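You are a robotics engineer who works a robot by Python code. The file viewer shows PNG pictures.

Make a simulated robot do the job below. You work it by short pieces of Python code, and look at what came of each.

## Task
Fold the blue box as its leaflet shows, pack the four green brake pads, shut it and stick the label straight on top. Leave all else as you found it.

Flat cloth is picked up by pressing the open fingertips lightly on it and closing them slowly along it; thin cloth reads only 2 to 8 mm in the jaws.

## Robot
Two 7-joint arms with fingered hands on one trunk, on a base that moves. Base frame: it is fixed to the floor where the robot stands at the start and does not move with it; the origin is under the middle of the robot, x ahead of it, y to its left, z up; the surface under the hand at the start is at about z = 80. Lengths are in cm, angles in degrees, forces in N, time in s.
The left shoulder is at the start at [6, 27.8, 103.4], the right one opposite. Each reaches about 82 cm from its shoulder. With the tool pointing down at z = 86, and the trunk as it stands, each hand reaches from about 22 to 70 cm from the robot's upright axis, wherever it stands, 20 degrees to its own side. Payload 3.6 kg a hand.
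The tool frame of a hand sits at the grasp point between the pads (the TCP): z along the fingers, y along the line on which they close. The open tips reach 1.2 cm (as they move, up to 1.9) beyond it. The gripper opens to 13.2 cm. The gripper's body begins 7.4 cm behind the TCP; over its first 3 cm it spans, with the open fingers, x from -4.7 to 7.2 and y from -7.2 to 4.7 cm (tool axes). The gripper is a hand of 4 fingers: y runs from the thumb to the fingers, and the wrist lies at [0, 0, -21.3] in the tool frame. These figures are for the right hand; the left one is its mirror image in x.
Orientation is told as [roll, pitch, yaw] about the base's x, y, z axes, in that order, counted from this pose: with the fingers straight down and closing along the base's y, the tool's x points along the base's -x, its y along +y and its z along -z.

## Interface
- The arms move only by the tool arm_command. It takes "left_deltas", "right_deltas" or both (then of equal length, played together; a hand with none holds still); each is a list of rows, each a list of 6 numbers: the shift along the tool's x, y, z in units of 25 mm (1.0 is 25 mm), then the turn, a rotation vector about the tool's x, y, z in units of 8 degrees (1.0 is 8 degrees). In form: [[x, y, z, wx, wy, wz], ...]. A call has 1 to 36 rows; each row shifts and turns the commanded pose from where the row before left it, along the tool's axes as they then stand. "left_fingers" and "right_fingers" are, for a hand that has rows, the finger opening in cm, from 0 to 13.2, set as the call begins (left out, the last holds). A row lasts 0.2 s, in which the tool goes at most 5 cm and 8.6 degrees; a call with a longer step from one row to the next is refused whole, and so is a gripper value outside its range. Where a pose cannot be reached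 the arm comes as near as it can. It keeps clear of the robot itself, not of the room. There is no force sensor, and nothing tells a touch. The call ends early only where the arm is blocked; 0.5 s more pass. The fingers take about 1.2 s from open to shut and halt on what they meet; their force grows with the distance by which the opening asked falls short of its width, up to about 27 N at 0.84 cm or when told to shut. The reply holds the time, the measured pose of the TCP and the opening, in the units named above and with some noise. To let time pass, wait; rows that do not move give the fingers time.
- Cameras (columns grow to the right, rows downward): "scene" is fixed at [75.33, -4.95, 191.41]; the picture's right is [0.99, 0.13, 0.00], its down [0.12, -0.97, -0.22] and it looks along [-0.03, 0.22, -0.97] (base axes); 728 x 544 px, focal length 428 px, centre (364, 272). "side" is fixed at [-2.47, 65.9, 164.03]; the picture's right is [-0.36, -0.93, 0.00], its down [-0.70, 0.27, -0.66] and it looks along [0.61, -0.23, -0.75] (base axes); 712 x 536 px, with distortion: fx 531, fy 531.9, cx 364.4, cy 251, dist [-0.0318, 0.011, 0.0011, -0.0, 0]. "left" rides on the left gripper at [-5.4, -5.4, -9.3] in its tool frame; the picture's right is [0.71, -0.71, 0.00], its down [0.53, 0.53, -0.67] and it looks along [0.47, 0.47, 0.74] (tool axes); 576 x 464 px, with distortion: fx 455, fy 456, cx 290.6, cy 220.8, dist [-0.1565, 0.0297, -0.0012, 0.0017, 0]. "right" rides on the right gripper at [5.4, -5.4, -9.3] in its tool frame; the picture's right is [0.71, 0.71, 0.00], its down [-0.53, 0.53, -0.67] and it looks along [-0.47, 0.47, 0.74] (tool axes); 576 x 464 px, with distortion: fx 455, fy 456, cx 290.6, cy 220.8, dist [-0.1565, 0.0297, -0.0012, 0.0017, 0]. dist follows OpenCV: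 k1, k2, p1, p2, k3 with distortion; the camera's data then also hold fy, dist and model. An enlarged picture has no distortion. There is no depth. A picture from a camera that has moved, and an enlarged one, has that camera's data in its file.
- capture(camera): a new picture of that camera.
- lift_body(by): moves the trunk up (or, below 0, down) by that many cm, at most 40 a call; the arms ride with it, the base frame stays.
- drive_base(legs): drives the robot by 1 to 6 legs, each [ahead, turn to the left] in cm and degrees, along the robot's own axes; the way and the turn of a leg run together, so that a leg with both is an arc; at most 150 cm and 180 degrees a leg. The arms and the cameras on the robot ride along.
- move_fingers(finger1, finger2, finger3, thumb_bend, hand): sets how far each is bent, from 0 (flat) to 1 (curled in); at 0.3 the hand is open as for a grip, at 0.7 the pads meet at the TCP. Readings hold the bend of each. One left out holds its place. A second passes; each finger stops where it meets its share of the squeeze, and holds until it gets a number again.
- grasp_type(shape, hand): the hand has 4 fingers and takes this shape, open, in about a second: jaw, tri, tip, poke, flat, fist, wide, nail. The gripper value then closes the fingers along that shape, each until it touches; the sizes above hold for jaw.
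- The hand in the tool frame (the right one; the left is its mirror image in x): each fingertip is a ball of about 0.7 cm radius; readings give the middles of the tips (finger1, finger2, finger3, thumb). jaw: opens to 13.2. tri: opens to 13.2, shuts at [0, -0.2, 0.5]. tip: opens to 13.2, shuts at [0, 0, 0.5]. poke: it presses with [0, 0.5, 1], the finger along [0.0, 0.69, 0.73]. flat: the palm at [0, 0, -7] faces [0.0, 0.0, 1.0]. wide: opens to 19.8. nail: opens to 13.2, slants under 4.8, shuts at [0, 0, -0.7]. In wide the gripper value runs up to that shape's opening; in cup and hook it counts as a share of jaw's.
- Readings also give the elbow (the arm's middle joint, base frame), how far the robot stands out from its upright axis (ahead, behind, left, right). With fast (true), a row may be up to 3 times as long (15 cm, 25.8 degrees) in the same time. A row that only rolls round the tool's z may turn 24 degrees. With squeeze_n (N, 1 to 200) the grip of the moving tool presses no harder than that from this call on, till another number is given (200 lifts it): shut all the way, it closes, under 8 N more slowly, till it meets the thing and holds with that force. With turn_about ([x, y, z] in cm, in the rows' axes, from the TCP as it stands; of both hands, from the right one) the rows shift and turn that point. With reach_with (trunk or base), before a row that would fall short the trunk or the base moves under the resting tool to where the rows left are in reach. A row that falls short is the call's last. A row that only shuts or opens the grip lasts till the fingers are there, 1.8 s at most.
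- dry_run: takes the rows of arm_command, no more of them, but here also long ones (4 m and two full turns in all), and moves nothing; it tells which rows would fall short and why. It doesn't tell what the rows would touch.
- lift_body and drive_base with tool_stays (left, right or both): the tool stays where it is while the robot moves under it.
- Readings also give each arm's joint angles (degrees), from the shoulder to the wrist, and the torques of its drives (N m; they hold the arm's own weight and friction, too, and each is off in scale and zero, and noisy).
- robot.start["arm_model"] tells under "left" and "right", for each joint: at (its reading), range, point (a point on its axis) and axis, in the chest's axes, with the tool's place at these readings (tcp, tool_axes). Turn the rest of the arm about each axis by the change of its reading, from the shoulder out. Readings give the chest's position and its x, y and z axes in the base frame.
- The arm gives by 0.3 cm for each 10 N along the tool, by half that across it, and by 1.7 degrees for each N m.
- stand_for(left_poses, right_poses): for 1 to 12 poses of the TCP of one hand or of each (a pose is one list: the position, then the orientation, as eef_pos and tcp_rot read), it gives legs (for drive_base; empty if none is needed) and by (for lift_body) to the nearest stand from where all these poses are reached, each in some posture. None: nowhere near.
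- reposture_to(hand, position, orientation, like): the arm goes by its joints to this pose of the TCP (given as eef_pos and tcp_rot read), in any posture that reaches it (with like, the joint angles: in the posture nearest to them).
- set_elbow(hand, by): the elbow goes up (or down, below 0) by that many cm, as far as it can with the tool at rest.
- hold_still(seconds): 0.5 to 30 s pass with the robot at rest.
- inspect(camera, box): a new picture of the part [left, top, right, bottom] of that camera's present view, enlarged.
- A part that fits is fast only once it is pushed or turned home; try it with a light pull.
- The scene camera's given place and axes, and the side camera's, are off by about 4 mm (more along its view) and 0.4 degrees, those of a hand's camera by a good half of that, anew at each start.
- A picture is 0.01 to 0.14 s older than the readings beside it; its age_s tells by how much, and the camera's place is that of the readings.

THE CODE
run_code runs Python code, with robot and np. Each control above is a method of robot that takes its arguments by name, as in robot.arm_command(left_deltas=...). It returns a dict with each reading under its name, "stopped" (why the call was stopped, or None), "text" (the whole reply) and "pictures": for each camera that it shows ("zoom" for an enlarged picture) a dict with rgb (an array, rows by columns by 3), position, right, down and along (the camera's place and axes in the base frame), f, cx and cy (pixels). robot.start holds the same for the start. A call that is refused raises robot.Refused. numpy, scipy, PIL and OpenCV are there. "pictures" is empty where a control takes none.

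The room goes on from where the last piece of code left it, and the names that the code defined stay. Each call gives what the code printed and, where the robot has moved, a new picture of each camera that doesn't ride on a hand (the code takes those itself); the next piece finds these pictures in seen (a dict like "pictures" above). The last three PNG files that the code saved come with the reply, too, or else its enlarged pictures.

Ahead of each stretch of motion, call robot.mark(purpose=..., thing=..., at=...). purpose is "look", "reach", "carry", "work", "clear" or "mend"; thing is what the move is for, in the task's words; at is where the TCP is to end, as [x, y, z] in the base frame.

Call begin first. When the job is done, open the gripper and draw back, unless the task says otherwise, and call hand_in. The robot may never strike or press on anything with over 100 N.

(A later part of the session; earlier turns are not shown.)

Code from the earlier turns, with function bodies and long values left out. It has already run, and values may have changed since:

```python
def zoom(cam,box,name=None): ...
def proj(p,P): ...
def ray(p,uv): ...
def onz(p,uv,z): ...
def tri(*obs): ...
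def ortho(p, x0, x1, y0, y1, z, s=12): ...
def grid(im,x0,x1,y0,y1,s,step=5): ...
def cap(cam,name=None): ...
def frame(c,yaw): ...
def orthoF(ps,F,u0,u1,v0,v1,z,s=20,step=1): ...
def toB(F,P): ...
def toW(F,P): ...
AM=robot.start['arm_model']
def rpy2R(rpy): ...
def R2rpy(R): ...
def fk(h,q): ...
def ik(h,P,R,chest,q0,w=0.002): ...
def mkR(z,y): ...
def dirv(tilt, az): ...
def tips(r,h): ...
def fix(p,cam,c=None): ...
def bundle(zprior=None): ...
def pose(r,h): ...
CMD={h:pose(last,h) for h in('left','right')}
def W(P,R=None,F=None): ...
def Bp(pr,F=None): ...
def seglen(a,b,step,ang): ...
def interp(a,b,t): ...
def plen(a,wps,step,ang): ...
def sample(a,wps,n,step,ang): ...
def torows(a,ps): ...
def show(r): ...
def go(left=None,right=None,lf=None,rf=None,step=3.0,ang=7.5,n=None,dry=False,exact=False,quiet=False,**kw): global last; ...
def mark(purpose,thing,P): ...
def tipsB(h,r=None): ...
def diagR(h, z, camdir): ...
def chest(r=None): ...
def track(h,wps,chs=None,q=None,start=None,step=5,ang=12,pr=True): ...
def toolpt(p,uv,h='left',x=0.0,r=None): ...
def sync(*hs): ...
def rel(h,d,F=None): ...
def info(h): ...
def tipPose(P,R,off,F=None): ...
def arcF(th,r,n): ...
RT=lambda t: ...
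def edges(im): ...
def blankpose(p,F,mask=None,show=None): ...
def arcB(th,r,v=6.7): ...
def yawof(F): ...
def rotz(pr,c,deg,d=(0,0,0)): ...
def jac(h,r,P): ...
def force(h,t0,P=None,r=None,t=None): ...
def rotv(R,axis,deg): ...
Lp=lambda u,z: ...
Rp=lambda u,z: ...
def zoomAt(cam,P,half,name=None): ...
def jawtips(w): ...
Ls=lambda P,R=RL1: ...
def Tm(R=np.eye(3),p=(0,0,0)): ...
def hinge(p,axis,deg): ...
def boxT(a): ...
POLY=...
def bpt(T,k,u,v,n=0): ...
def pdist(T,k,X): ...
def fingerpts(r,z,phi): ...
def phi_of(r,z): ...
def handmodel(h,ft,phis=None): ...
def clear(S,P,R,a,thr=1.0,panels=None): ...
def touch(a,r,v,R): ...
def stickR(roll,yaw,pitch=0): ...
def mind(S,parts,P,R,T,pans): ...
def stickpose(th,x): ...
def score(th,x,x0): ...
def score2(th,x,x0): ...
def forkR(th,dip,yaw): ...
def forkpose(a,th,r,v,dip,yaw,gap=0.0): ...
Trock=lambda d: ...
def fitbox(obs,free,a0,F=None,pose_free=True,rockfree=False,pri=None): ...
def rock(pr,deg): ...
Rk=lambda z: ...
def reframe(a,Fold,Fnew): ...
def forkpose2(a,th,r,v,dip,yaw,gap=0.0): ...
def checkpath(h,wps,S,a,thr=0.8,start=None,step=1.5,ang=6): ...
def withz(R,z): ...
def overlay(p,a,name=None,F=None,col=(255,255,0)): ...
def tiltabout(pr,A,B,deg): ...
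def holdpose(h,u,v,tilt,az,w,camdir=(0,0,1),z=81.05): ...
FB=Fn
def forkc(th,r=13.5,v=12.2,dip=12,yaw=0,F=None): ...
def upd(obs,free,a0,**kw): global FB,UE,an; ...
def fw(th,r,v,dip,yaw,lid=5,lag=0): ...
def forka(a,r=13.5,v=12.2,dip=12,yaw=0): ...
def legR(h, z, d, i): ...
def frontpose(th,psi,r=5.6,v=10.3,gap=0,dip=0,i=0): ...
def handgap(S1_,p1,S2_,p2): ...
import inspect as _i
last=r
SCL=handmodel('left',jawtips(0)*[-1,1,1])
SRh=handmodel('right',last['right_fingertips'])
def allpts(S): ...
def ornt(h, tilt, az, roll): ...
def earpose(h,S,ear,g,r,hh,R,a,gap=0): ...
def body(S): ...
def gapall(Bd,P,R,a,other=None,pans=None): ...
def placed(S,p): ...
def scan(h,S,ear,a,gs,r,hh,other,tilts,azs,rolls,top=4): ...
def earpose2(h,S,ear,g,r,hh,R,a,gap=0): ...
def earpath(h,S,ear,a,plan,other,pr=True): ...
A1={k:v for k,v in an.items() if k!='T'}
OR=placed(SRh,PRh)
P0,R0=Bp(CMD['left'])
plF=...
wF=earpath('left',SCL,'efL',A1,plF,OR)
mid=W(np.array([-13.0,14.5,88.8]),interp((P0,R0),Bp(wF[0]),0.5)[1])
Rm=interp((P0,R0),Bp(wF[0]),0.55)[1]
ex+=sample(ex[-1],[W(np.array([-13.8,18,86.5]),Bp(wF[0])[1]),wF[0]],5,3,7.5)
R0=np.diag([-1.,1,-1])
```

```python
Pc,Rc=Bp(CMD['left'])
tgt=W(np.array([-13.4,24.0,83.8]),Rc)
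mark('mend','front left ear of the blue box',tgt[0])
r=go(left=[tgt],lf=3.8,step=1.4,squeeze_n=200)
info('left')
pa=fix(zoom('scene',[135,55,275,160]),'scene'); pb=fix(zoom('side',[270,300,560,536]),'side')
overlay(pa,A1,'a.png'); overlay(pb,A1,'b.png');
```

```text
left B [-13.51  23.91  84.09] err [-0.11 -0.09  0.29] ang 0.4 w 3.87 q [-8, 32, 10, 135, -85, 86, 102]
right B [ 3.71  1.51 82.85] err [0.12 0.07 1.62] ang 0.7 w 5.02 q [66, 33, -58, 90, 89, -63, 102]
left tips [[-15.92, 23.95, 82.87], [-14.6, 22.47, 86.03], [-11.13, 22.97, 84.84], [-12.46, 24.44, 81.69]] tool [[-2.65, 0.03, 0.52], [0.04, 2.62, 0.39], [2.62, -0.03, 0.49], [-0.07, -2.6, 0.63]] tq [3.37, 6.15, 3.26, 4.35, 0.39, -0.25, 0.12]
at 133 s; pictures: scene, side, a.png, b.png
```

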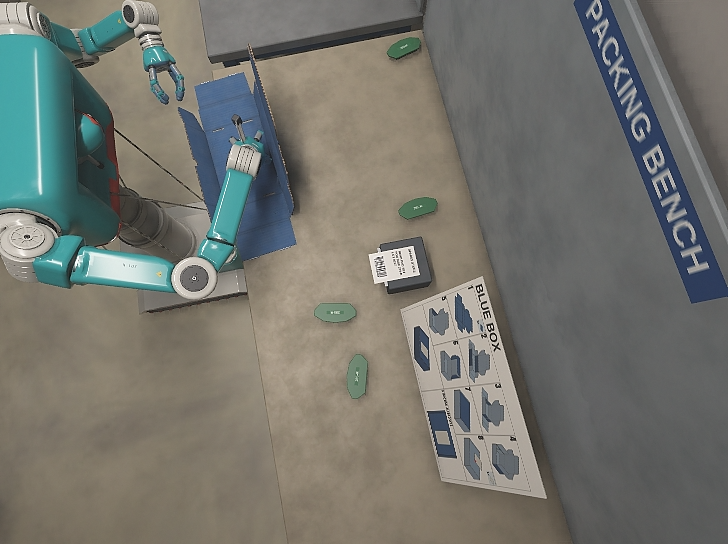

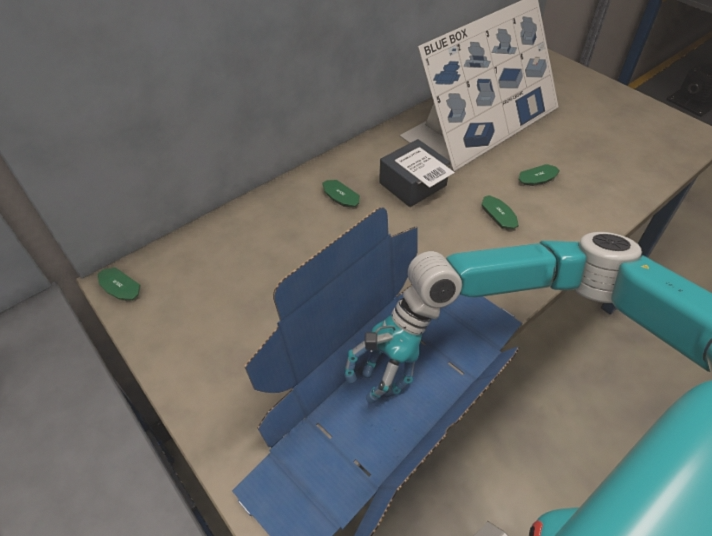

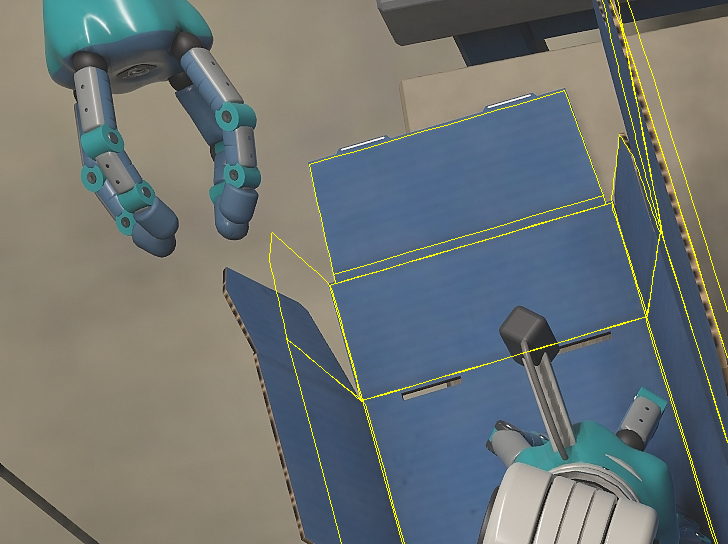

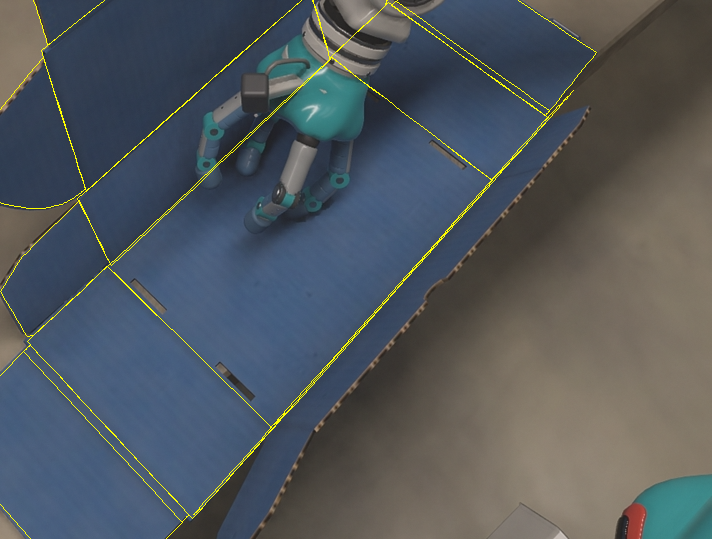

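```python
obs=[(pa,'inL',-7.48,27.8,(309,162)),(pa,'inL',7.48,27.8,(566,89)),(pa,'efL',-13.8,19.8,(226,269)),(pa,'efL',-15.35,12.17,(254,352)),(pb,'efL',-15.35,12.17,(316,430)),(pb,'efR',-13.8,-19.8,(588,107)),(pb,'base',-4.28,-11.87,(447,154)),(pb,'base',-4.28,11.87,(235,382))]
Fn,a_,x_=fitbox(obs,['front','efL'],dict(A1,front=58,efL=-12),pose_free=False)
A2=dict(A1,front=a_['front'],efL=a_['efL'])
WO=11.5; JO=jawtips(WO)*[-1,1,1]; SO=handmodel('left',JO)
plan=[(57,40,21,3.2,14),(57,40,13,2.6,6),(57,42,10,0.3,3),(80,60,10,0,7),(100,76,10,0,12),(120,88,10,0,18),(135,94,10,0,23),(147,98,10,0,27),(153,100,10,0,28)]
w2=[]
for th,psi,v,gap,dip in plan:
    P,R,a=frontpose(th,psi,5.7,v,gap,dip,3); a=dict(A2,front=th,efL=A2['efL'] if gap>1 else 0)
    d=gapall(allpts(SO),P,R,a,OR); print(th,P,sorted([(round(float(v),2),k) for k,v in d.items()])[:4]); w2.append(W(P,R))
q=track('left',w2)
for w_ in(4,8,11.5):
    print(w_); checkpath('left',w2[:2],handmodel('left',jawtips(w_)*[-1,1,1]),A2,0.6)
print(robot.dry_run(left_deltas=torows(CMD['left'],w2))['text'])
```

```text
pose [ 0.    0.01 -0.  ] rock -0.0 {'front': np.float64(62.1), 'efL': np.float64(-14.7)} res [0.11 0.11 0.05 0.27 0.03 0.13 0.04 0.1 ]
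57 [-19.61  20.5   86.75] [(1.74, 'efL'), (6.19, 'sideL'), (6.45, 'brL'), (6.45, 'inL')]
57 [-19.06  13.07  87.16] [(0.85, 'efL'), (2.72, 'front'), (5.76, 'sideL'), (5.85, 'base')]
57 [-16.98  10.27  88.59] [(0.19, 'efL'), (0.24, 'front'), (4.95, 'base'), (5.12, 'sideL')]
80 [-13.19   9.82  91.17] [(-0.05, 'efL'), (-0.05, 'front'), (4.92, 'base'), (5.19, 'sideL')]
100 [-9.57  9.19 92.09] [(-0.02, 'front'), (0.12, 'efL'), (4.92, 'base'), (5.29, 'sideL')]
120 [-6.25  8.49 91.77] [(0.03, 'front'), (0.4, 'efL'), (4.53, 'base'), (4.79, 'table')]
135 [-4.2   7.96 90.88] [(0.03, 'front'), (0.65, 'efL'), (3.8, 'base'), (4.06, 'table')]
147 [-2.8   7.56 89.86] [(0.03, 'front'), (0.86, 'efL'), (2.99, 'base'), (3.25, 'table')]
153 [-2.16  7.48 89.3 ] [(0.03, 'front'), (0.91, 'efL'), (2.52, 'base'), (2.66, 'hand')]
left [-19.61  20.5   86.75] q [-19.  22.  10. 143. -81.  83.  72.] err 0.0 elbow [-45.  47.  80.] wrist [-20.  41.  92.]
left [-19.06  13.07  87.16] q [-16.  13.  -4. 141. -91.  78.  72.] err 0.0 elbow [-45.  42.  78.] wrist [-19.  34.  89.]
left [-16.98  10.27  88.59] q [-11.   9.  -8. 138. -94.  76.  76.] err 0.0 elbow [-42.  39.  77.] wrist [-17.  32.  90.]
left [-13.19   9.82  91.17] q [  1.  10.  -5. 137. -97.  79. 106.] err 0.0 elbow [-35.  39.  76.] wrist [-13.  31.  94.]
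left [-9.57  9.19 92.09] q [  11.   11.   -4.  133. -100.   83.  128.] err 0.0 elbow [-29.  38.  77.] wrist [-10.  30.  97.]
left [-6.25  8.49 91.77] q [  18.   12.   -4.  127. -103.   86.  143.] err 0.0 elbow [-25.  38.  78.] wrist [-6. 29. 98.]
left [-4.2   7.96 90.88] q [  23.   12.   -5.  123. -106.   89.  150.] err 0.0 elbow [-23.  38.  79.] wrist [-4. 28. 99.]
left [-2.8   7.56 89.86] q [  26.   13.   -6.  120. -109.   90.  155.] err 0.0 elbow [-21.  37.  80.] wrist [ -3.  27. 100.]
left [-2.16  7.48 89.3 ] q [  26.   13.   -7.  119. -109.   91.  156.] err 0.0 elbow [-21.  37.  80.] wrist [-2. 26. 99.]
4
8
11.5
every row is in reach
left fingertips at the last pose, as now bent (base frame): [[26.3, 51.1, 89.7], [29.5, 51.6, 91.5], [30.7, 53.7, 88.8], [27.5, 53.3, 87.0]]
at 133 s; pictures: scene, side
```

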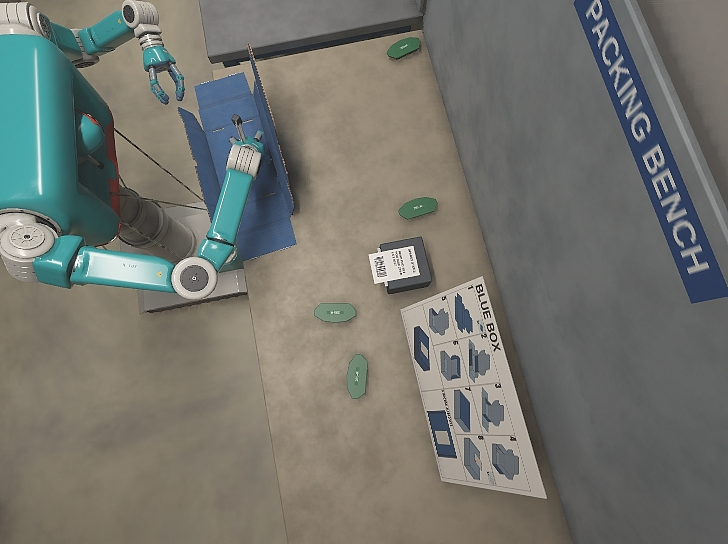

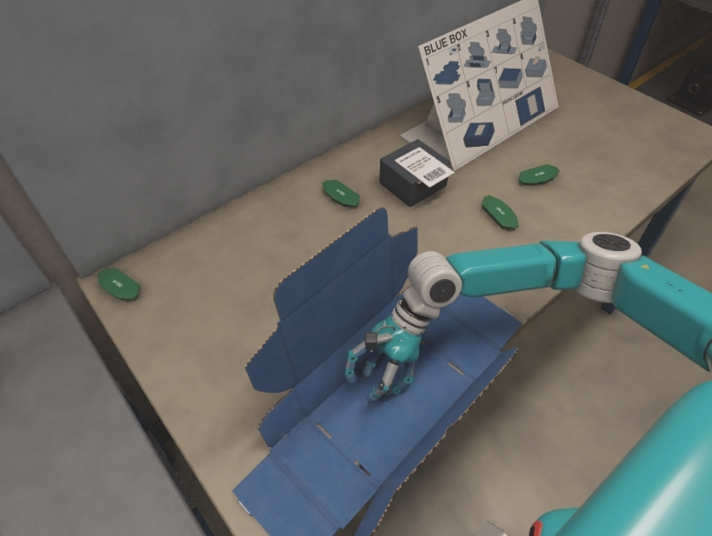

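```python
plan=[(61,44,21,3.0,14),(61,44,14,2.3,7),(62,46,10,0.3,4),(80,60,10,0,7),(100,76,10,0,12),(120,86,10,0,18),(135,91,10,0,23),(147,94,10,0,27),(154,95,10,0,28)]
w2=[W(*frontpose(th,psi,5.6,v,gap,dip,3)[:2]) for th,psi,v,gap,dip in plan]
checkpath('left',w2[:2],SO,A2,0.5)
mark('mend','front wall of the blue box',w2[2][0])
r=go(left=w2[:3],lf=WO,step=2.2)
info('left')
mark('mend','front wall of the blue box',w2[-1][0])
if not r.get('stopped'):
    r=go(left=w2[3:],step=1.2,ang=6)
info('left'); print(toB(FB,np.array(last['left_elbow'])))
p1=fix(zoom('side',[130,170,540,536]),'side');p2=fix(zoom('scene',[135,20,385,270]),'scene')
overlay(p1,dict(A1,front=145),'o1.png'); overlay(p2,dict(A1,front=145),'o2.png');
```

```text
9 / 10 [-18.24  13.95  87.96] [('th', 'efL', 0.46, 6)]
left B [-16.32   9.87  89.49] err [-0.08 -0.3   0.33] ang 0.2 w 11.48 q [-8, 11, -8, 139, -95, 75, 85]
right B [ 3.68  1.53 82.78] err [0.1  0.09 1.55] ang 0.7 w 5.08 q [66, 33, -58, 90, 89, -63, 102]
left tips [[-20.94, 9.59, 84.99], [-20.78, 9.06, 93.94], [-11.73, 8.99, 93.86], [-11.83, 9.62, 84.93]] tool [[-6.43, 0.02, 0.6], [-0.06, 6.33, 0.48], [6.38, -0.04, 0.57], [0.06, -6.38, 0.59]] tq [2.34, 1.36, 0.47, 5.63, 0.41, -0.32, 0.08]
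left B [-3.43  7.32 89.68] err [-0.61 -0.11  0.42] ang 1.6 w 11.4 q [26, 14, -8, 121, -109, 90, 155]
right B [ 3.7  1.5 82.8] err [0.11 0.06 1.57] ang 0.8 w 5.07 q [66, 33, -58, 90, 89, -63, 101]
left tips [[-9.82, 6.51, 90.13], [-2.74, 3.88, 94.97], [2.89, 7.12, 88.66], [-4.1, 9.77, 84.23]] tool [[-6.43, 0.02, 0.6], [-0.06, 6.33, 0.48], [6.38, -0.04, 0.57], [0.04, -5.99, 0.47]] tq [7.97, 4.8, 3.74, 0.04, -1.67, -0.72, -0.74]
[-20.41  38.17  80.46]
at 139 s; pictures: scene, side, o1.png, o2.png
```

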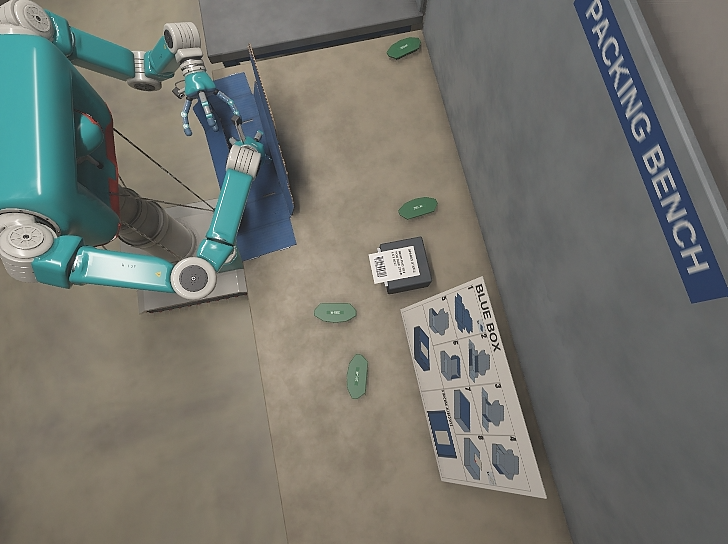

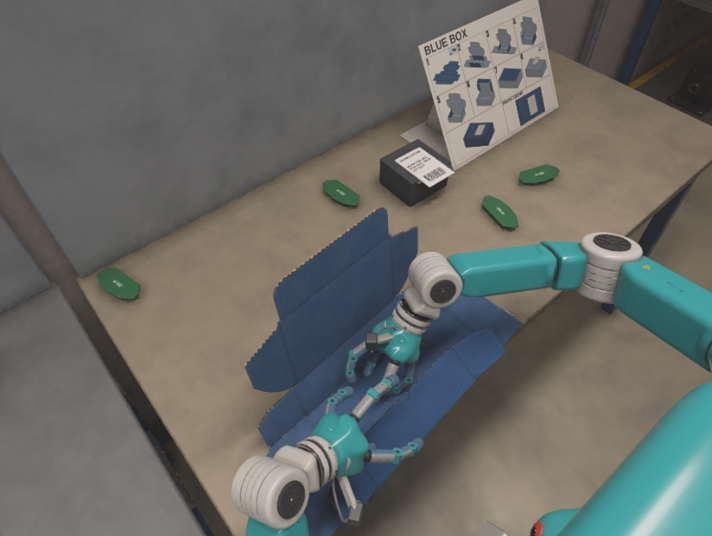

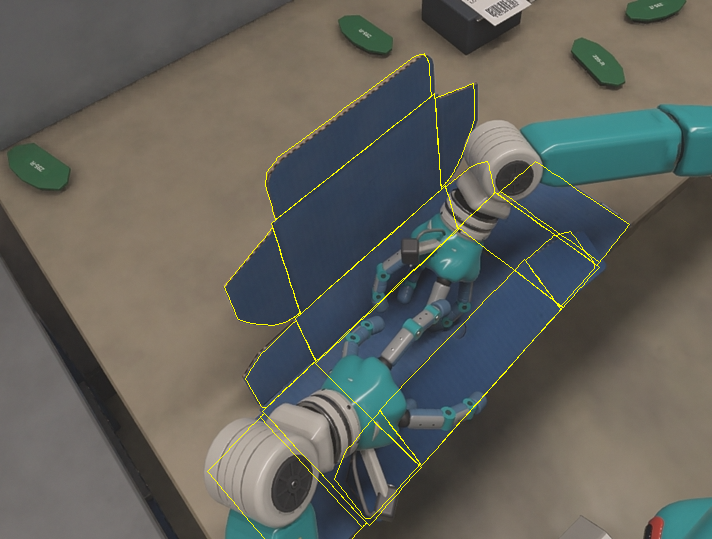

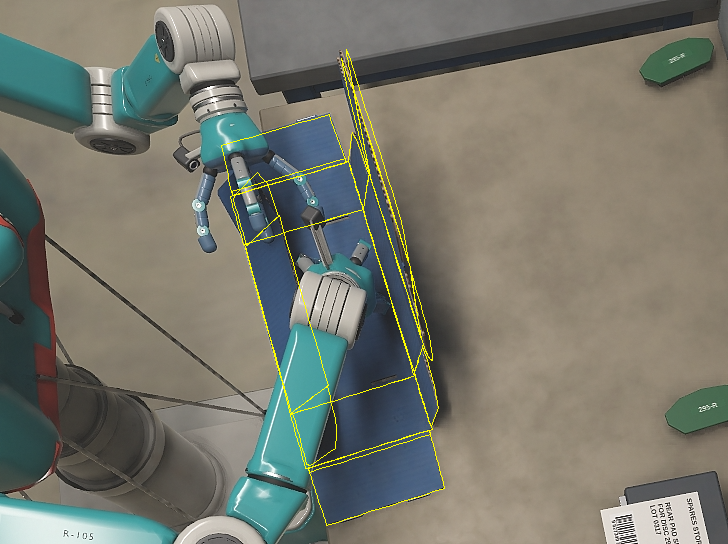

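```python
def earpose3(S,fn,ear,g,r,hh,R,a,gap=0):
    a=dict(a); a[ear]=g; T=boxT(a); su=-1 if ear[1]=='f' else 1; sv=1 if ear[2]=='L' else -1
    c=bpt(T,ear,su*(8.1+hh),sv*(12.17+r),0); n=bpt(T,ear,su*(8.1+hh),sv*(12.17+r),-1)-c
    F=S[fn]; tc=F[-1,:3]; s=6.0
    for _ in range(30):
        P=c+n*s-R@tc; d=pdist(T,ear,F[:,:3]@R.T+P)-F[:,3]; e=d.min()-gap
        if abs(e)<0.01: break
        s-=e
    X=(F[:,:3]@R.T+P)[d.argmin()]; Ti=np.linalg.inv(T[ear]); Y=Ti[:3,:3]@X+Ti[:3,3]
    return P,a,(round(float(abs(Y[1])-12.17),1),round(float(abs(Y[0])-8.1),1))
def earpath3(S,fn,ear,a,plan,other,h='left',pr=True):
    Bd=np.vstack([v for k,v in S.items() if k!=fn]); out=[]
    for g,r,hh,t,az,ro,gap in plan:
        R=ornt(h,t,az,ro); P,a2,c=earpose3(S,fn,ear,g,r,hh,R,a,gap); d=gapall(Bd,P,R,a2,other); d2=gapall(S[fn],P,R,a2,other,[k for k in POLY if k!=ear])
        if pr: print(ear,g,P,'tip',P+R@S[fn][-1,:3],'r,h',c,sorted([(round(float(v),2),k) for k,v in d.items()])[:2],sorted([(round(float(v),2),k) for k,v in d2.items()])[:1])
        out.append(W(P,R))
    return out
A1=dict(A1,front=78)
plF=[(0,5.3,4.6,62,-88,137,0),(30,5.3,4.2,62,-88,137,0),(60,5.3,4.0,62,-90,137,0),(90,5.2,4.0,62,-92,135,0),(120,5.2,4.0,62,-97,135,0),(140,5.2,4.0,62,-102,135,0),(157,5.2,4.0,62,-106,135,0)]
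wF=earpath3(SO,'th','efL',A1,plF,OR)
bk=[W(*frontpose(th,psi,5.6,v,0,dip,3)[:2]) for th,psi,v,dip in((135,92,10,27),(115,90,10.3,26),(95,88,11,26),(78,86,13,27))]
for w_,th in zip(bk,(135,115,95,78)): print(th,clear(SO,*Bp(w_),dict(A1,front=th),0.6))
q=track('left',bk+wF)
```

```text
efL 0 [-10.29  14.89  90.3 ] tip [-10.16  17.47  84.4 ] r,h (7.3, 5.9) [(5.65, 'efL'), (6.06, 'front')] [(3.86, 'sideL')]
efL 30 [-7.24 14.6  90.54] tip [-7.1  17.18 84.64] r,h (5.3, 4.2) [(4.38, 'front'), (4.46, 'efL')] [(3.66, 'sideL')]
efL 60 [-5.08 12.98 90.82] tip [-4.86 15.56 84.91] r,h (5.3, 4.0) [(2.77, 'front'), (2.87, 'efL')] [(3.93, 'sideL')]
efL 90 [-3.94 10.44 91.04] tip [-3.85 13.02 85.12] r,h (5.2, 4.0) [(2.71, 'front'), (3.23, 'efL')] [(4.14, 'sideL')]
efL 120 [-4.43  7.75 90.98] tip [-4.11 10.31 85.07] r,h (5.2, 4.0) [(2.79, 'front'), (3.78, 'hand')] [(4.08, 'front')]
efL 140 [-5.56  6.21 90.79] tip [-5.03  8.73 84.87] r,h (5.2, 4.0) [(1.75, 'hand'), (3.12, 'front')] [(3.14, 'front')]
efL 157 [-6.89  5.24 90.54] tip [-6.18  7.72 84.63] r,h (5.2, 4.0) [(0.85, 'hand'), (3.75, 'front')] [(1.96, 'front')]
135 [('th', 'front', 0.03, 15)]
115 [('th', 'front', 0.03, 15), ('th', 'efL', 0.39, 11)]
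95 [('th', 'front', -0.03, 14), ('th', 'efL', 0.02, 12)]
78 [('th', 'front', 0.34, 15), ('th', 'efL', -0.34, 9)]
left [-4.51  7.53 90.66] q [  25.   14.   -8.  124. -108.   89.  152.] err 0.0 elbow [-22.  38.  80.] wrist [ -5.  26. 100.]
left [-6.53  7.93 91.58] q [  23.   15.   -8.  129. -108.   90.  152.] err 0.0 elbow [-22.  39.  80.] wrist [ -7.  27. 101.]
left [-8.74  8.63 91.78] q [  21.   15.   -8.  134. -107.   90.  152.] err 0.0 elbow [-24.  39.  79.] wrist [ -9.  28. 101.]
left [-10.63  10.54  91.36] q [  17.   17.   -6.  138. -105.   91.  151.] err 0.0 elbow [-25.  41.  79.] wrist [-11.  30. 101.]
left [-10.29  14.89  90.3 ] q [  12.   21.    1.  139. -100.   93.  149.] err 0.0 elbow [-28.  44.  79.] wrist [-11.  34. 100.]
left [-7.24 14.6  90.54] q [  17.   21.    1.  133. -100.   92.  148.] err 0.0 elbow [-25.  43.  80.] wrist [ -8.  33. 101.]
left [-5.08 12.98 90.82] q [  21.   20.   -1.  127. -100.   92.  146.] err 0.0 elbow [-23.  42.  80.] wrist [ -5.  32. 101.]
left [-3.94 10.44 91.04] q [  26.   18.   -4.  123. -102.   92.  147.] err 0.0 elbow [-21.  40.  81.] wrist [ -3.  29. 101.]
left [-4.43  7.75 90.98] q [  29.   16.   -8.  119. -102.   92.  145.] err 0.0 elbow [-20.  38.  81.] wrist [ -2.  26. 101.]
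left [-5.56  6.21 90.79] q [  30.   15.  -10.  117. -100.   93.  143.] err 0.0 elbow [-19.  37.  81.] wrist [ -2.  25. 101.]
left [-6.89  5.24 90.54] q [ 31.  14. -12. 116. -99.  94. 141.] err 0.0 elbow [-19.  37.  81.] wrist [ -2.  23. 101.]
at 139 s; pictures: none, as the robot has not moved
```

```python
plF=[(0,5.5,4.0,66,-88,137,0),(30,5.8,3.2,66,-88,137,0),(60,5.9,2.6,66,-89,137,0),(90,5.9,2.3,66,-90,135,0),(115,5.9,2.3,66,-91,135,0),(135,5.9,2.3,66,-92,135,0),(152,5.9,2.3,66,-93,135,0)]
wF=earpath3(SO,'th','efL',A1,plF,OR)
r=robot.hold_still(seconds=2.5); last=r
mark('work','front left ear of the blue box',wF[4][0])
r=go(left=bk+wF[:5],step=1.5,ang=6)
info('left')
pa=fix(zoom('scene',[135,55,275,160]),'scene'); pb=fix(zoom('side',[270,300,560,536]),'side')
overlay(pa,dict(A1,efL=115),'a.png'); overlay(pb,dict(A1,efL=115),'b.png');
```

```text
efL 0 [-10.15  15.51  89.89] tip [-10.    17.67  83.82] r,h (7.6, 5.2) [(5.32, 'efL'), (6.26, 'front')] [(3.27, 'sideL')]
efL 30 [-6.8  15.45 89.78] tip [-6.65 17.62 83.71] r,h (5.8, 3.2) [(4.06, 'front'), (4.1, 'efL')] [(2.73, 'sideL')]
efL 60 [-4.25 13.7  89.72] tip [-4.06 15.86 83.65] r,h (5.9, 2.6) [(1.62, 'front'), (1.72, 'efL')] [(2.67, 'sideL')]
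efL 90 [-2.81 10.86 89.68] tip [-2.81 13.02 83.61] r,h (5.9, 2.3) [(1.35, 'front'), (1.78, 'efL')] [(2.63, 'sideL')]
efL 115 [-3.03  8.29 89.64] tip [-3.   10.45 83.57] r,h (5.9, 2.3) [(1.28, 'front'), (2.55, 'efL')] [(2.59, 'base')]
efL 135 [-3.98  6.44 89.45] tip [-3.91  8.6  83.37] r,h (5.9, 2.3) [(1.24, 'front'), (2.79, 'hand')] [(2.39, 'base')]
efL 152 [-5.25  5.2  89.19] tip [-5.13  7.36 83.11] r,h (5.9, 2.3) [(1.02, 'hand'), (1.8, 'front')] [(2.13, 'base')]
left B [-3.17  8.09 89.89] err [-0.14 -0.2   0.25] ang 0.2 w 11.53 q [24, 15, -6, 120, -105, 87, 144]
right B [ 3.73  1.53 82.79] err [0.14 0.09 1.56] ang 0.7 w 5.1 q [66, 33, -58, 90, 89, -63, 102]
left tips [[-9.61, 7.63, 89.65], [-3.29, 5.09, 95.48], [3.2, 7.48, 89.63], [-3.14, 10.17, 83.85]] tool [[-6.43, 0.02, 0.6], [-0.06, 6.33, 0.48], [6.38, -0.04, 0.57], [-0.01, -6.37, 0.54]] tq [7.89, 3.14, 2.27, 4.8, 0.38, -0.34, 0.15]
at 145 s; pictures: scene, side, a.png, b.png
```

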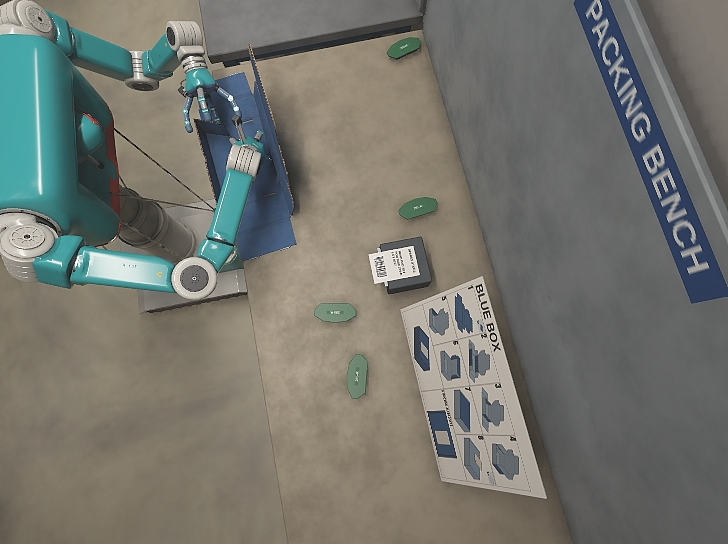

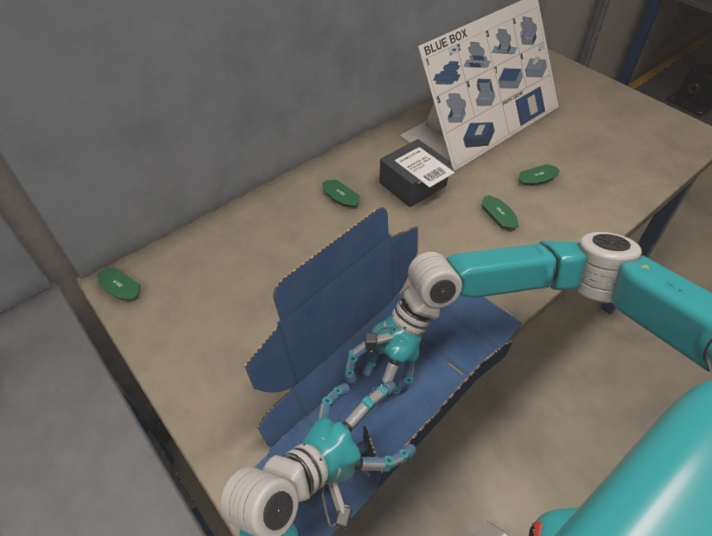

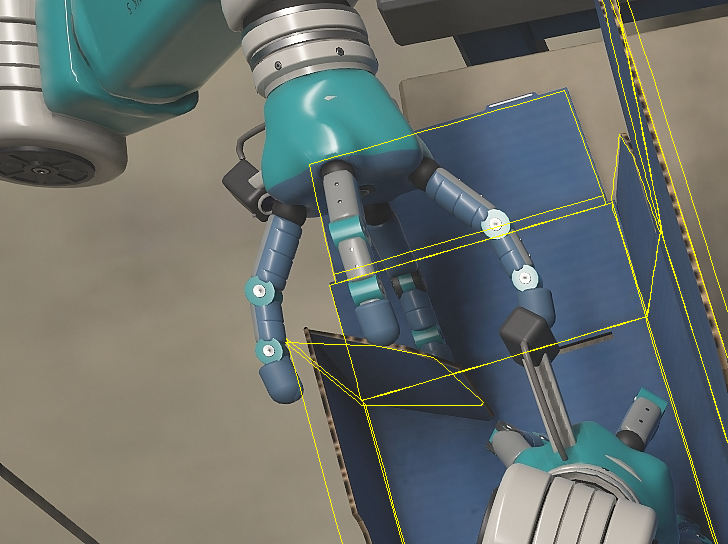

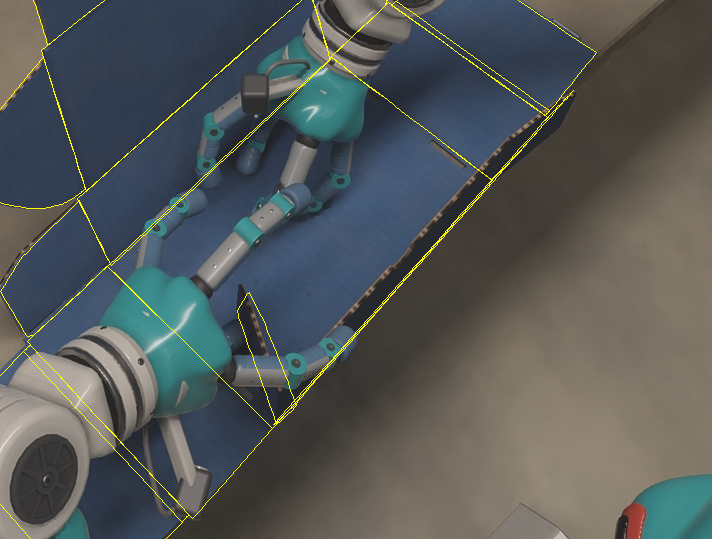

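```python
A1=dict(A1,front=86)
plF=[(135,5.8,3.0,66,-91,135,0),(155,5.8,3.0,66,-91,135,0)]
wF2=earpath3(SO,'th','efL',A1,plF,OR)
mark('work','front left ear of the blue box',wF2[-1][0])
r=go(left=wF2,step=1.2,ang=6)
r=robot.hold_still(seconds=2.0); last=r
info('left')
pa=fix(zoom('scene',[135,55,275,160]),'scene'); pb=fix(zoom('side',[270,300,560,536]),'side')
overlay(pa,dict(A1,efL=155),'a.png'); overlay(pb,dict(A1,efL=155),'b.png');
```

```text
efL 135 [-3.66  6.51 89.53] tip [-3.62  8.67 83.45] r,h (5.8, 3.0) [(1.53, 'front'), (3.14, 'hand')] [(2.47, 'base')]
efL 155 [-5.13  5.11 89.42] tip [-5.1   7.27 83.35] r,h (5.8, 3.0) [(1.28, 'hand'), (2.33, 'front')] [(2.31, 'front')]
left B [-5.27  4.91 89.83] err [-0.14 -0.2   0.41] ang 0.1 w 11.54 q [23, 12, -12, 123, -110, 85, 147]
right B [ 3.74  1.53 82.81] err [0.15 0.09 1.58] ang 0.7 w 5.08 q [66, 33, -58, 90, 89, -63, 102]
left tips [[-11.66, 4.49, 89.58], [-5.34, 1.93, 95.41], [1.15, 4.34, 89.56], [-5.14, 7.02, 83.61]] tool [[-6.43, 0.02, 0.6], [-0.06, 6.33, 0.48], [6.38, -0.04, 0.57], [0.04, -6.52, 0.63]] tq [7.86, 1.98, 1.9, 4.23, 0.36, -0.3, 0.12]
at 149 s; pictures: scene, side, a.png, b.png
```

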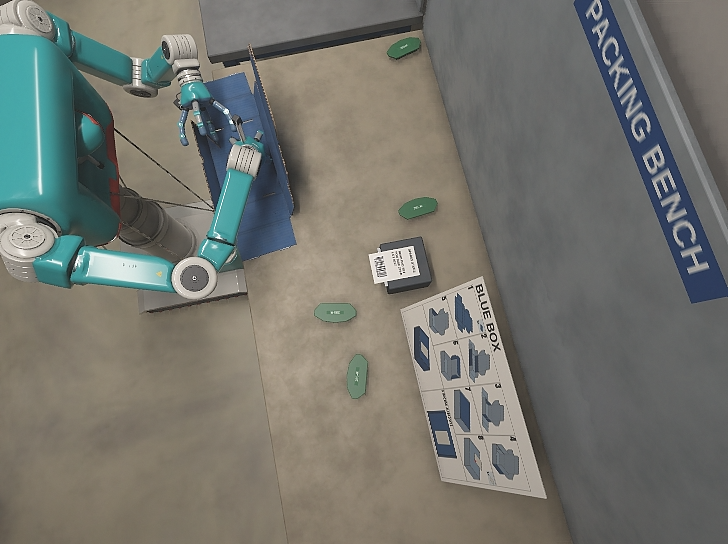

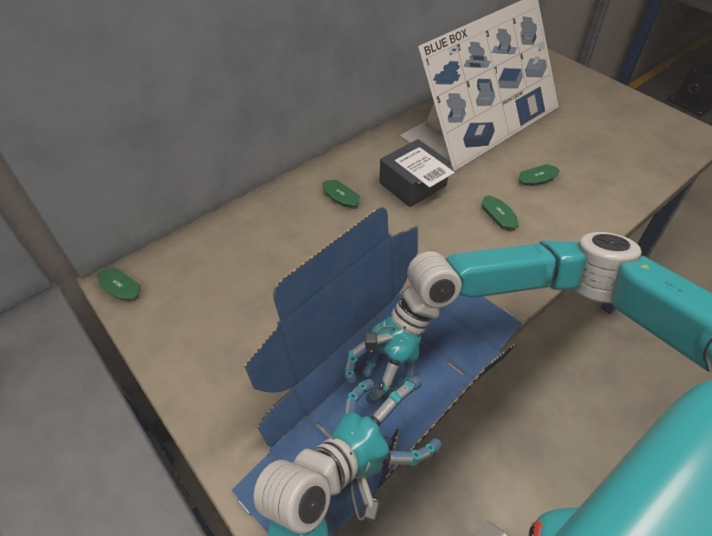

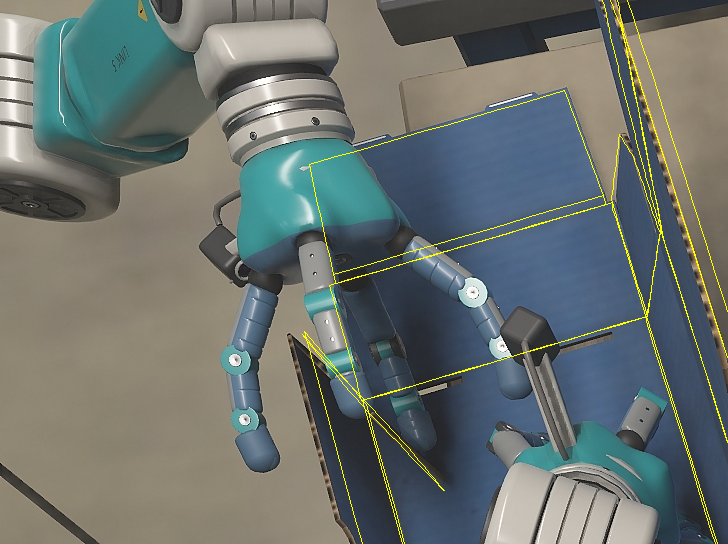

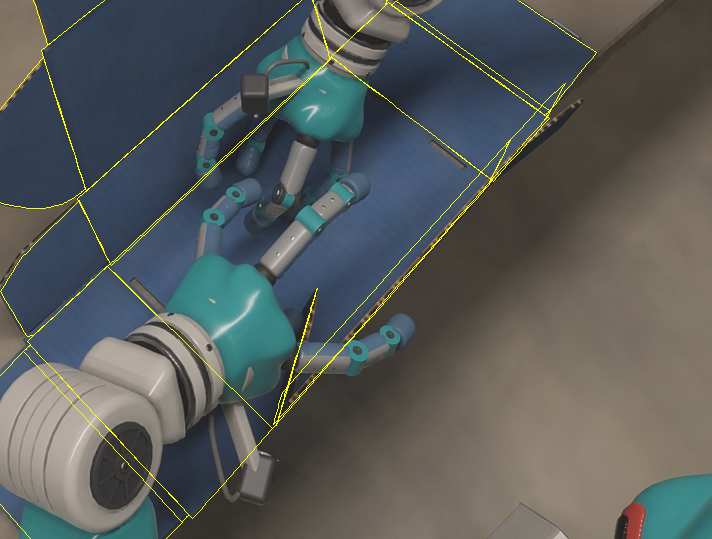

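```python
plE=[(135,5.6,3.0,66,-91,135,0),(110,5.6,3.0,66,-91,135,0),(85,5.6,3.2,66,-91,135,0),(65,5.9,3.6,66,-91,135,0.8)]
wE=earpath3(SO,'th','efL',A1,plE,OR,pr=False)
wE.append(W(np.array([-2.5,19.0,91.5]),Bp(wE[-1])[1]))
checkpath('left',wE[3:],SO,dict(A1,efL=70),0.8,start=wE[2])
mark('clear','front left ear of the blue box',wE[-1][0])
r=go(left=wE,step=2.0)
pa=fix(zoom('scene',[135,55,275,160]),'scene'); pb=fix(zoom('side',[270,300,560,536]),'side')
overlay(pa,dict(A1,efL=80),'a.png'); overlay(pb,dict(A1,efL=80),'b.png');
```

```text
0 / 6 [-3.29 12.63 89.95] [('th', 'efL', -0.13, 15)]
left B [-2.69 18.78 91.87] err [-0.19 -0.22  0.37] ang 0.1 w 11.5 q [21, 24, 9, 121, -89, 94, 140]
right B [ 3.72  1.51 82.82] err [0.13 0.07 1.59] ang 0.8 w 5.06 q [66, 33, -58, 90, 89, -63, 101]
at 151 s; pictures: scene, side, a.png, b.png
```

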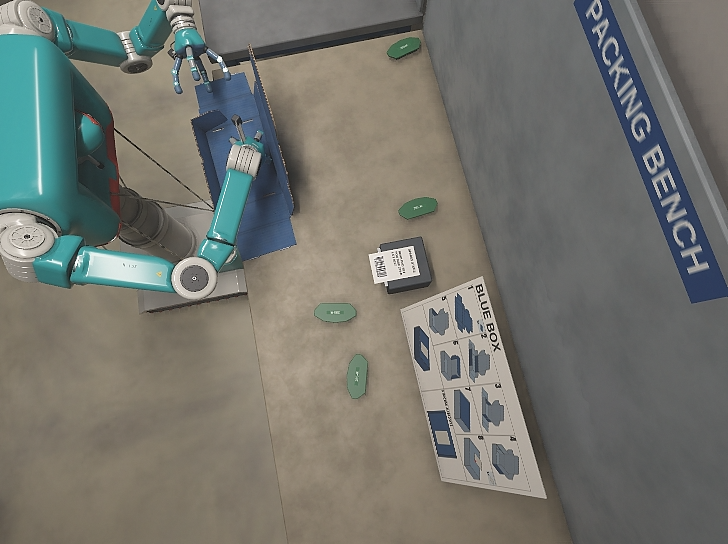

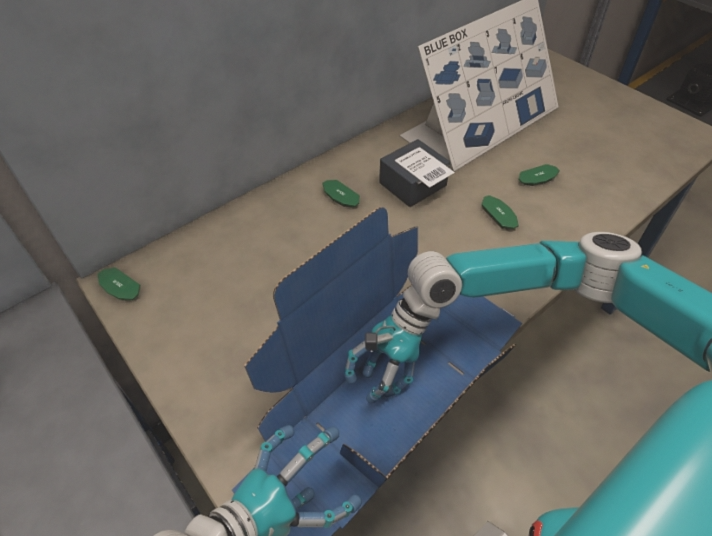

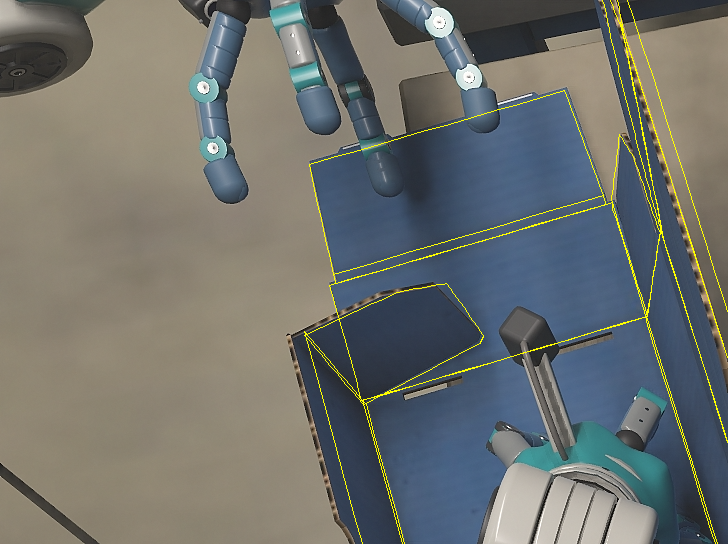

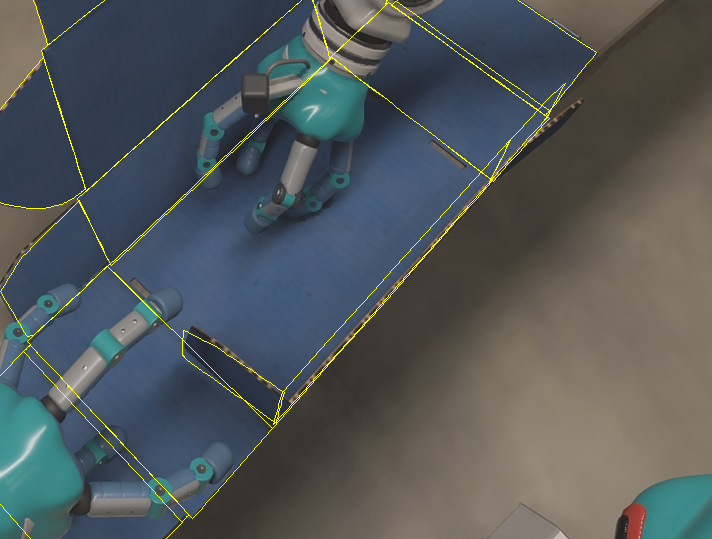

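```python
A1=dict(A1,front=79,efL=80,efR=-22,back=71)
OR=placed(SRh,Bp(pose(last,'right')))
Ab=dict(A1,back=74)
plB=[(0,6.0,4.0,50,-100,125,1.2),(0,6.0,4.0,50,-100,125,0),(30,5.8,3.6,50,-98,125,0),(60,5.7,3.0,50,-94,125,0),(90,5.6,2.6,50,-87,130,0),(120,5.6,2.6,50,-78,135,0),(140,5.6,2.6,50,-72,135,0),(158,5.6,2.6,50,-68,135,0)]
wB=earpath('left',SCL,'ebL',Ab,plB,OR)
Pb,Rb=Bp(wB[0]); Pc,Rc=Bp(CMD['left'])
app=[W(np.array([1.5,23.0,91.0]),interp((Pc,Rc),(Pb,Rb),0.4)[1]),W(np.array([9.5,24.0,86.5]),Rb),W(Pb+[0.3,3.2,1.0],Rb),wB[0]]
for w_,ww in((11.5,app[:1]),(5,app[:1]),(0,app)):
    print(w_); checkpath('left',ww,handmodel('left',jawtips(w_)*[-1,1,1]),A1,1.0)
q=track('left',app+wB[1:])
print(robot.dry_run(left_deltas=torows(CMD['left'],app+wB[1:]))['text'])
```

```text
ebL 0 [14.04 18.55 82.93] contact r,h (np.float64(8.8), np.float64(5.8)) [(1.21, 'table'), (4.52, 'inL'), (4.52, 'sideL')]
ebL 0 [12.59 18.55 83.35] contact r,h (np.float64(8.4), np.float64(5.5)) [(1.63, 'table'), (3.79, 'sideL'), (4.12, 'brL')]
ebL 30 [ 8.14 18.64 84.2 ] contact r,h (np.float64(7.7), np.float64(4.2)) [(2.24, 'brL'), (2.24, 'inL'), (2.25, 'sideL')]
ebL 60 [ 4.84 16.55 84.51] contact r,h (np.float64(5.6), np.float64(4.0)) [(2.54, 'sideL'), (2.78, 'brL'), (2.8, 'table')]
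ebL 90 [ 3.41 13.86 84.49] contact r,h (np.float64(5.8), np.float64(3.6)) [(1.91, 'efL'), (2.5, 'sideL'), (2.76, 'table')]
ebL 120 [ 3.5  10.78 84.45] contact r,h (np.float64(5.9), np.float64(3.1)) [(0.33, 'efL'), (2.45, 'sideL'), (2.46, 'base')]
ebL 140 [ 4.36  9.01 84.19] contact r,h (np.float64(5.0), np.float64(2.8)) [(0.85, 'efL'), (2.18, 'back'), (2.2, 'base')]
ebL 158 [ 5.43  7.85 83.88] contact r,h (np.float64(4.8), np.float64(3.0)) [(0.23, 'efL'), (1.29, 'back'), (1.88, 'base')]
11.5
5
0
16 / 17 [14.04 18.55 82.93] [('f1', 'ebL', 0.96, 7)]
left [ 1.5 23.  91. ] q [ 27.  31.   9. 108. -87. 101. 137.] err 0.0 elbow [-19.  47.  84.] wrist [  3.  41. 102.]
left [ 9.5 24.  86.5] q [ 40.  33.  -0.  82. -94. 104. 125.] err 0.0 elbow [-14.  45.  89.] wrist [ 12.  40. 100.]
left [14.34 21.75 83.93] q [ 48.  30.  -4.  65. -98. 100. 116.] err 0.0 elbow [-11.  42.  91.] wrist [17. 38. 98.]
left [14.04 18.55 82.93] q [  48.   27.   -6.   66. -100.   98.  117.] err 0.0 elbow [-11.  41.  90.] wrist [17. 35. 97.]
left [12.59 18.55 83.35] q [ 45.  27.  -5.  72. -99.  98. 121.] err 0.0 elbow [-12.  41.  89.] wrist [15. 35. 97.]
left [ 8.14 18.64 84.2 ] q [ 37.  28.  -4.  88. -99.  99. 130.] err 0.0 elbow [-15.  43.  86.] wrist [10. 35. 98.]
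left [ 4.84 16.55 84.51] q [  32.   26.   -4.  100. -102.   96.  140.] err 0.0 elbow [-17.  43.  84.] wrist [ 6. 33. 98.]
left [ 3.41 13.86 84.49] q [  29.   23.   -6.  109. -109.   92.  145.] err 0.0 elbow [-19.  42.  83.] wrist [ 3. 30. 98.]
left [ 3.5  10.78 84.45] q [  28.   20.  -10.  113. -120.   88.  151.] err 0.0 elbow [-19.  40.  82.] wrist [ 0. 27. 98.]
left [ 4.36  9.01 84.19] q [  28.   17.  -12.  114. -127.   86.  156.] err 0.0 elbow [-20.  39.  81.] wrist [-1. 25. 98.]
left [ 5.43  7.85 83.88] q [  29.   15.  -14.  113. -132.   84.  159.] err 0.0 elbow [-19.  37.  81.] wrist [-1. 23. 98.]
every row is in reach
left fingertips at the last pose, as now bent (base frame): [[31.0, 51.3, 83.7], [38.3, 53.4, 88.7], [39.6, 60.9, 83.8], [32.3, 58.9, 78.9]]
at 151 s; pictures: scene, side
```

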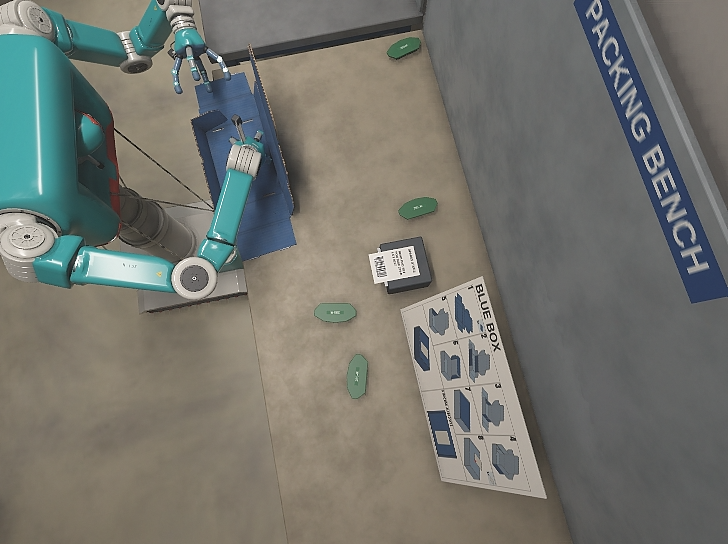

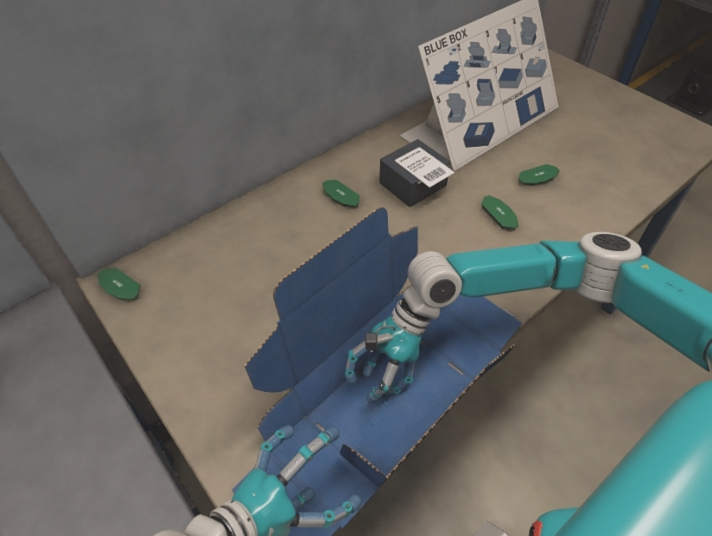

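```python
plB=[(0,6.0,4.0,50,-100,125,1.2),(0,6.0,4.0,50,-100,125,0),(30,5.8,3.6,50,-98,125,0),(60,5.7,3.2,50,-95,125,0),(90,5.5,2.9,50,-90,130,0),(120,5.5,2.9,50,-83,135,0),(140,5.6,2.9,50,-77,135,0),(158,5.6,2.9,50,-73,135,0)]
wB=earpath('left',SCL,'ebL',Ab,plB,OR)
mark('reach','back left ear of the blue box',wB[0][0])
ex=sample(CMD['left'],app[:1],4,3,7.5); ex+=sample(ex[-1],app[1:3],6,3,7.5)+sample(app[2],[wB[0]],2,3,7.5)
r=go(left=ex,exact=True,lf=0.0)
info('left')
pa=fix(zoom('scene',[165,30,305,135]),'scene'); pb=fix(zoom('side',[130,300,420,536]),'side')
overlay(pa,A1,'a.png'); overlay(pb,A1,'b.png');
```

```text
ebL 0 [14.04 18.55 82.93] contact r,h (np.float64(8.8), np.float64(5.8)) [(1.21, 'table'), (4.52, 'inL'), (4.52, 'sideL')]
ebL 0 [12.59 18.55 83.35] contact r,h (np.float64(8.4), np.float64(5.5)) [(1.63, 'table'), (3.79, 'sideL'), (4.12, 'brL')]
ebL 30 [ 8.14 18.64 84.2 ] contact r,h (np.float64(7.7), np.float64(4.2)) [(2.24, 'brL'), (2.24, 'inL'), (2.25, 'sideL')]
ebL 60 [ 4.91 16.55 84.7 ] contact r,h (np.float64(5.6), np.float64(4.2)) [(2.73, 'sideL'), (2.97, 'brL'), (2.99, 'table')]
ebL 90 [ 3.61 13.86 84.76] contact r,h (np.float64(5.7), np.float64(3.9)) [(2.24, 'efL'), (2.76, 'sideL'), (2.92, 'wingL')]
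ebL 120 [ 3.71 10.82 84.71] contact r,h (np.float64(5.8), np.float64(3.4)) [(0.88, 'efL'), (2.49, 'wingL'), (2.66, 'back')]
ebL 140 [ 4.43  9.06 84.5 ] contact r,h (np.float64(4.7), np.float64(3.4)) [(1.31, 'efL'), (1.9, 'back'), (2.35, 'wingL')]
ebL 158 [ 5.43  7.91 84.2 ] contact r,h (np.float64(3.7), np.float64(4.2)) [(0.94, 'efL'), (1.08, 'back'), (1.62, 'lid')]
left B [14.15 18.44 83.23] err [ 0.11 -0.11  0.3 ] ang 0.2 w 4.63 q [49, 31, -13, 67, -93, 93, 119]
right B [ 3.72  1.51 82.82] err [0.13 0.07 1.59] ang 0.8 w 5.06 q [66, 33, -58, 90, 89, -63, 102]
left tips [[11.11, 18.28, 83.27], [14.2, 16.28, 85.02], [16.88, 17.88, 82.49], [13.87, 19.98, 80.62]] tool [[-3.0, -0.05, 0.49], [-0.06, 2.77, 0.47], [2.83, -0.02, 0.54], [-0.02, -2.99, 0.55]] tq [11.58, 5.34, 3.99, 4.68, 0.37, -0.1, 0.13]
at 154 s; pictures: scene, side, a.png, b.png
```

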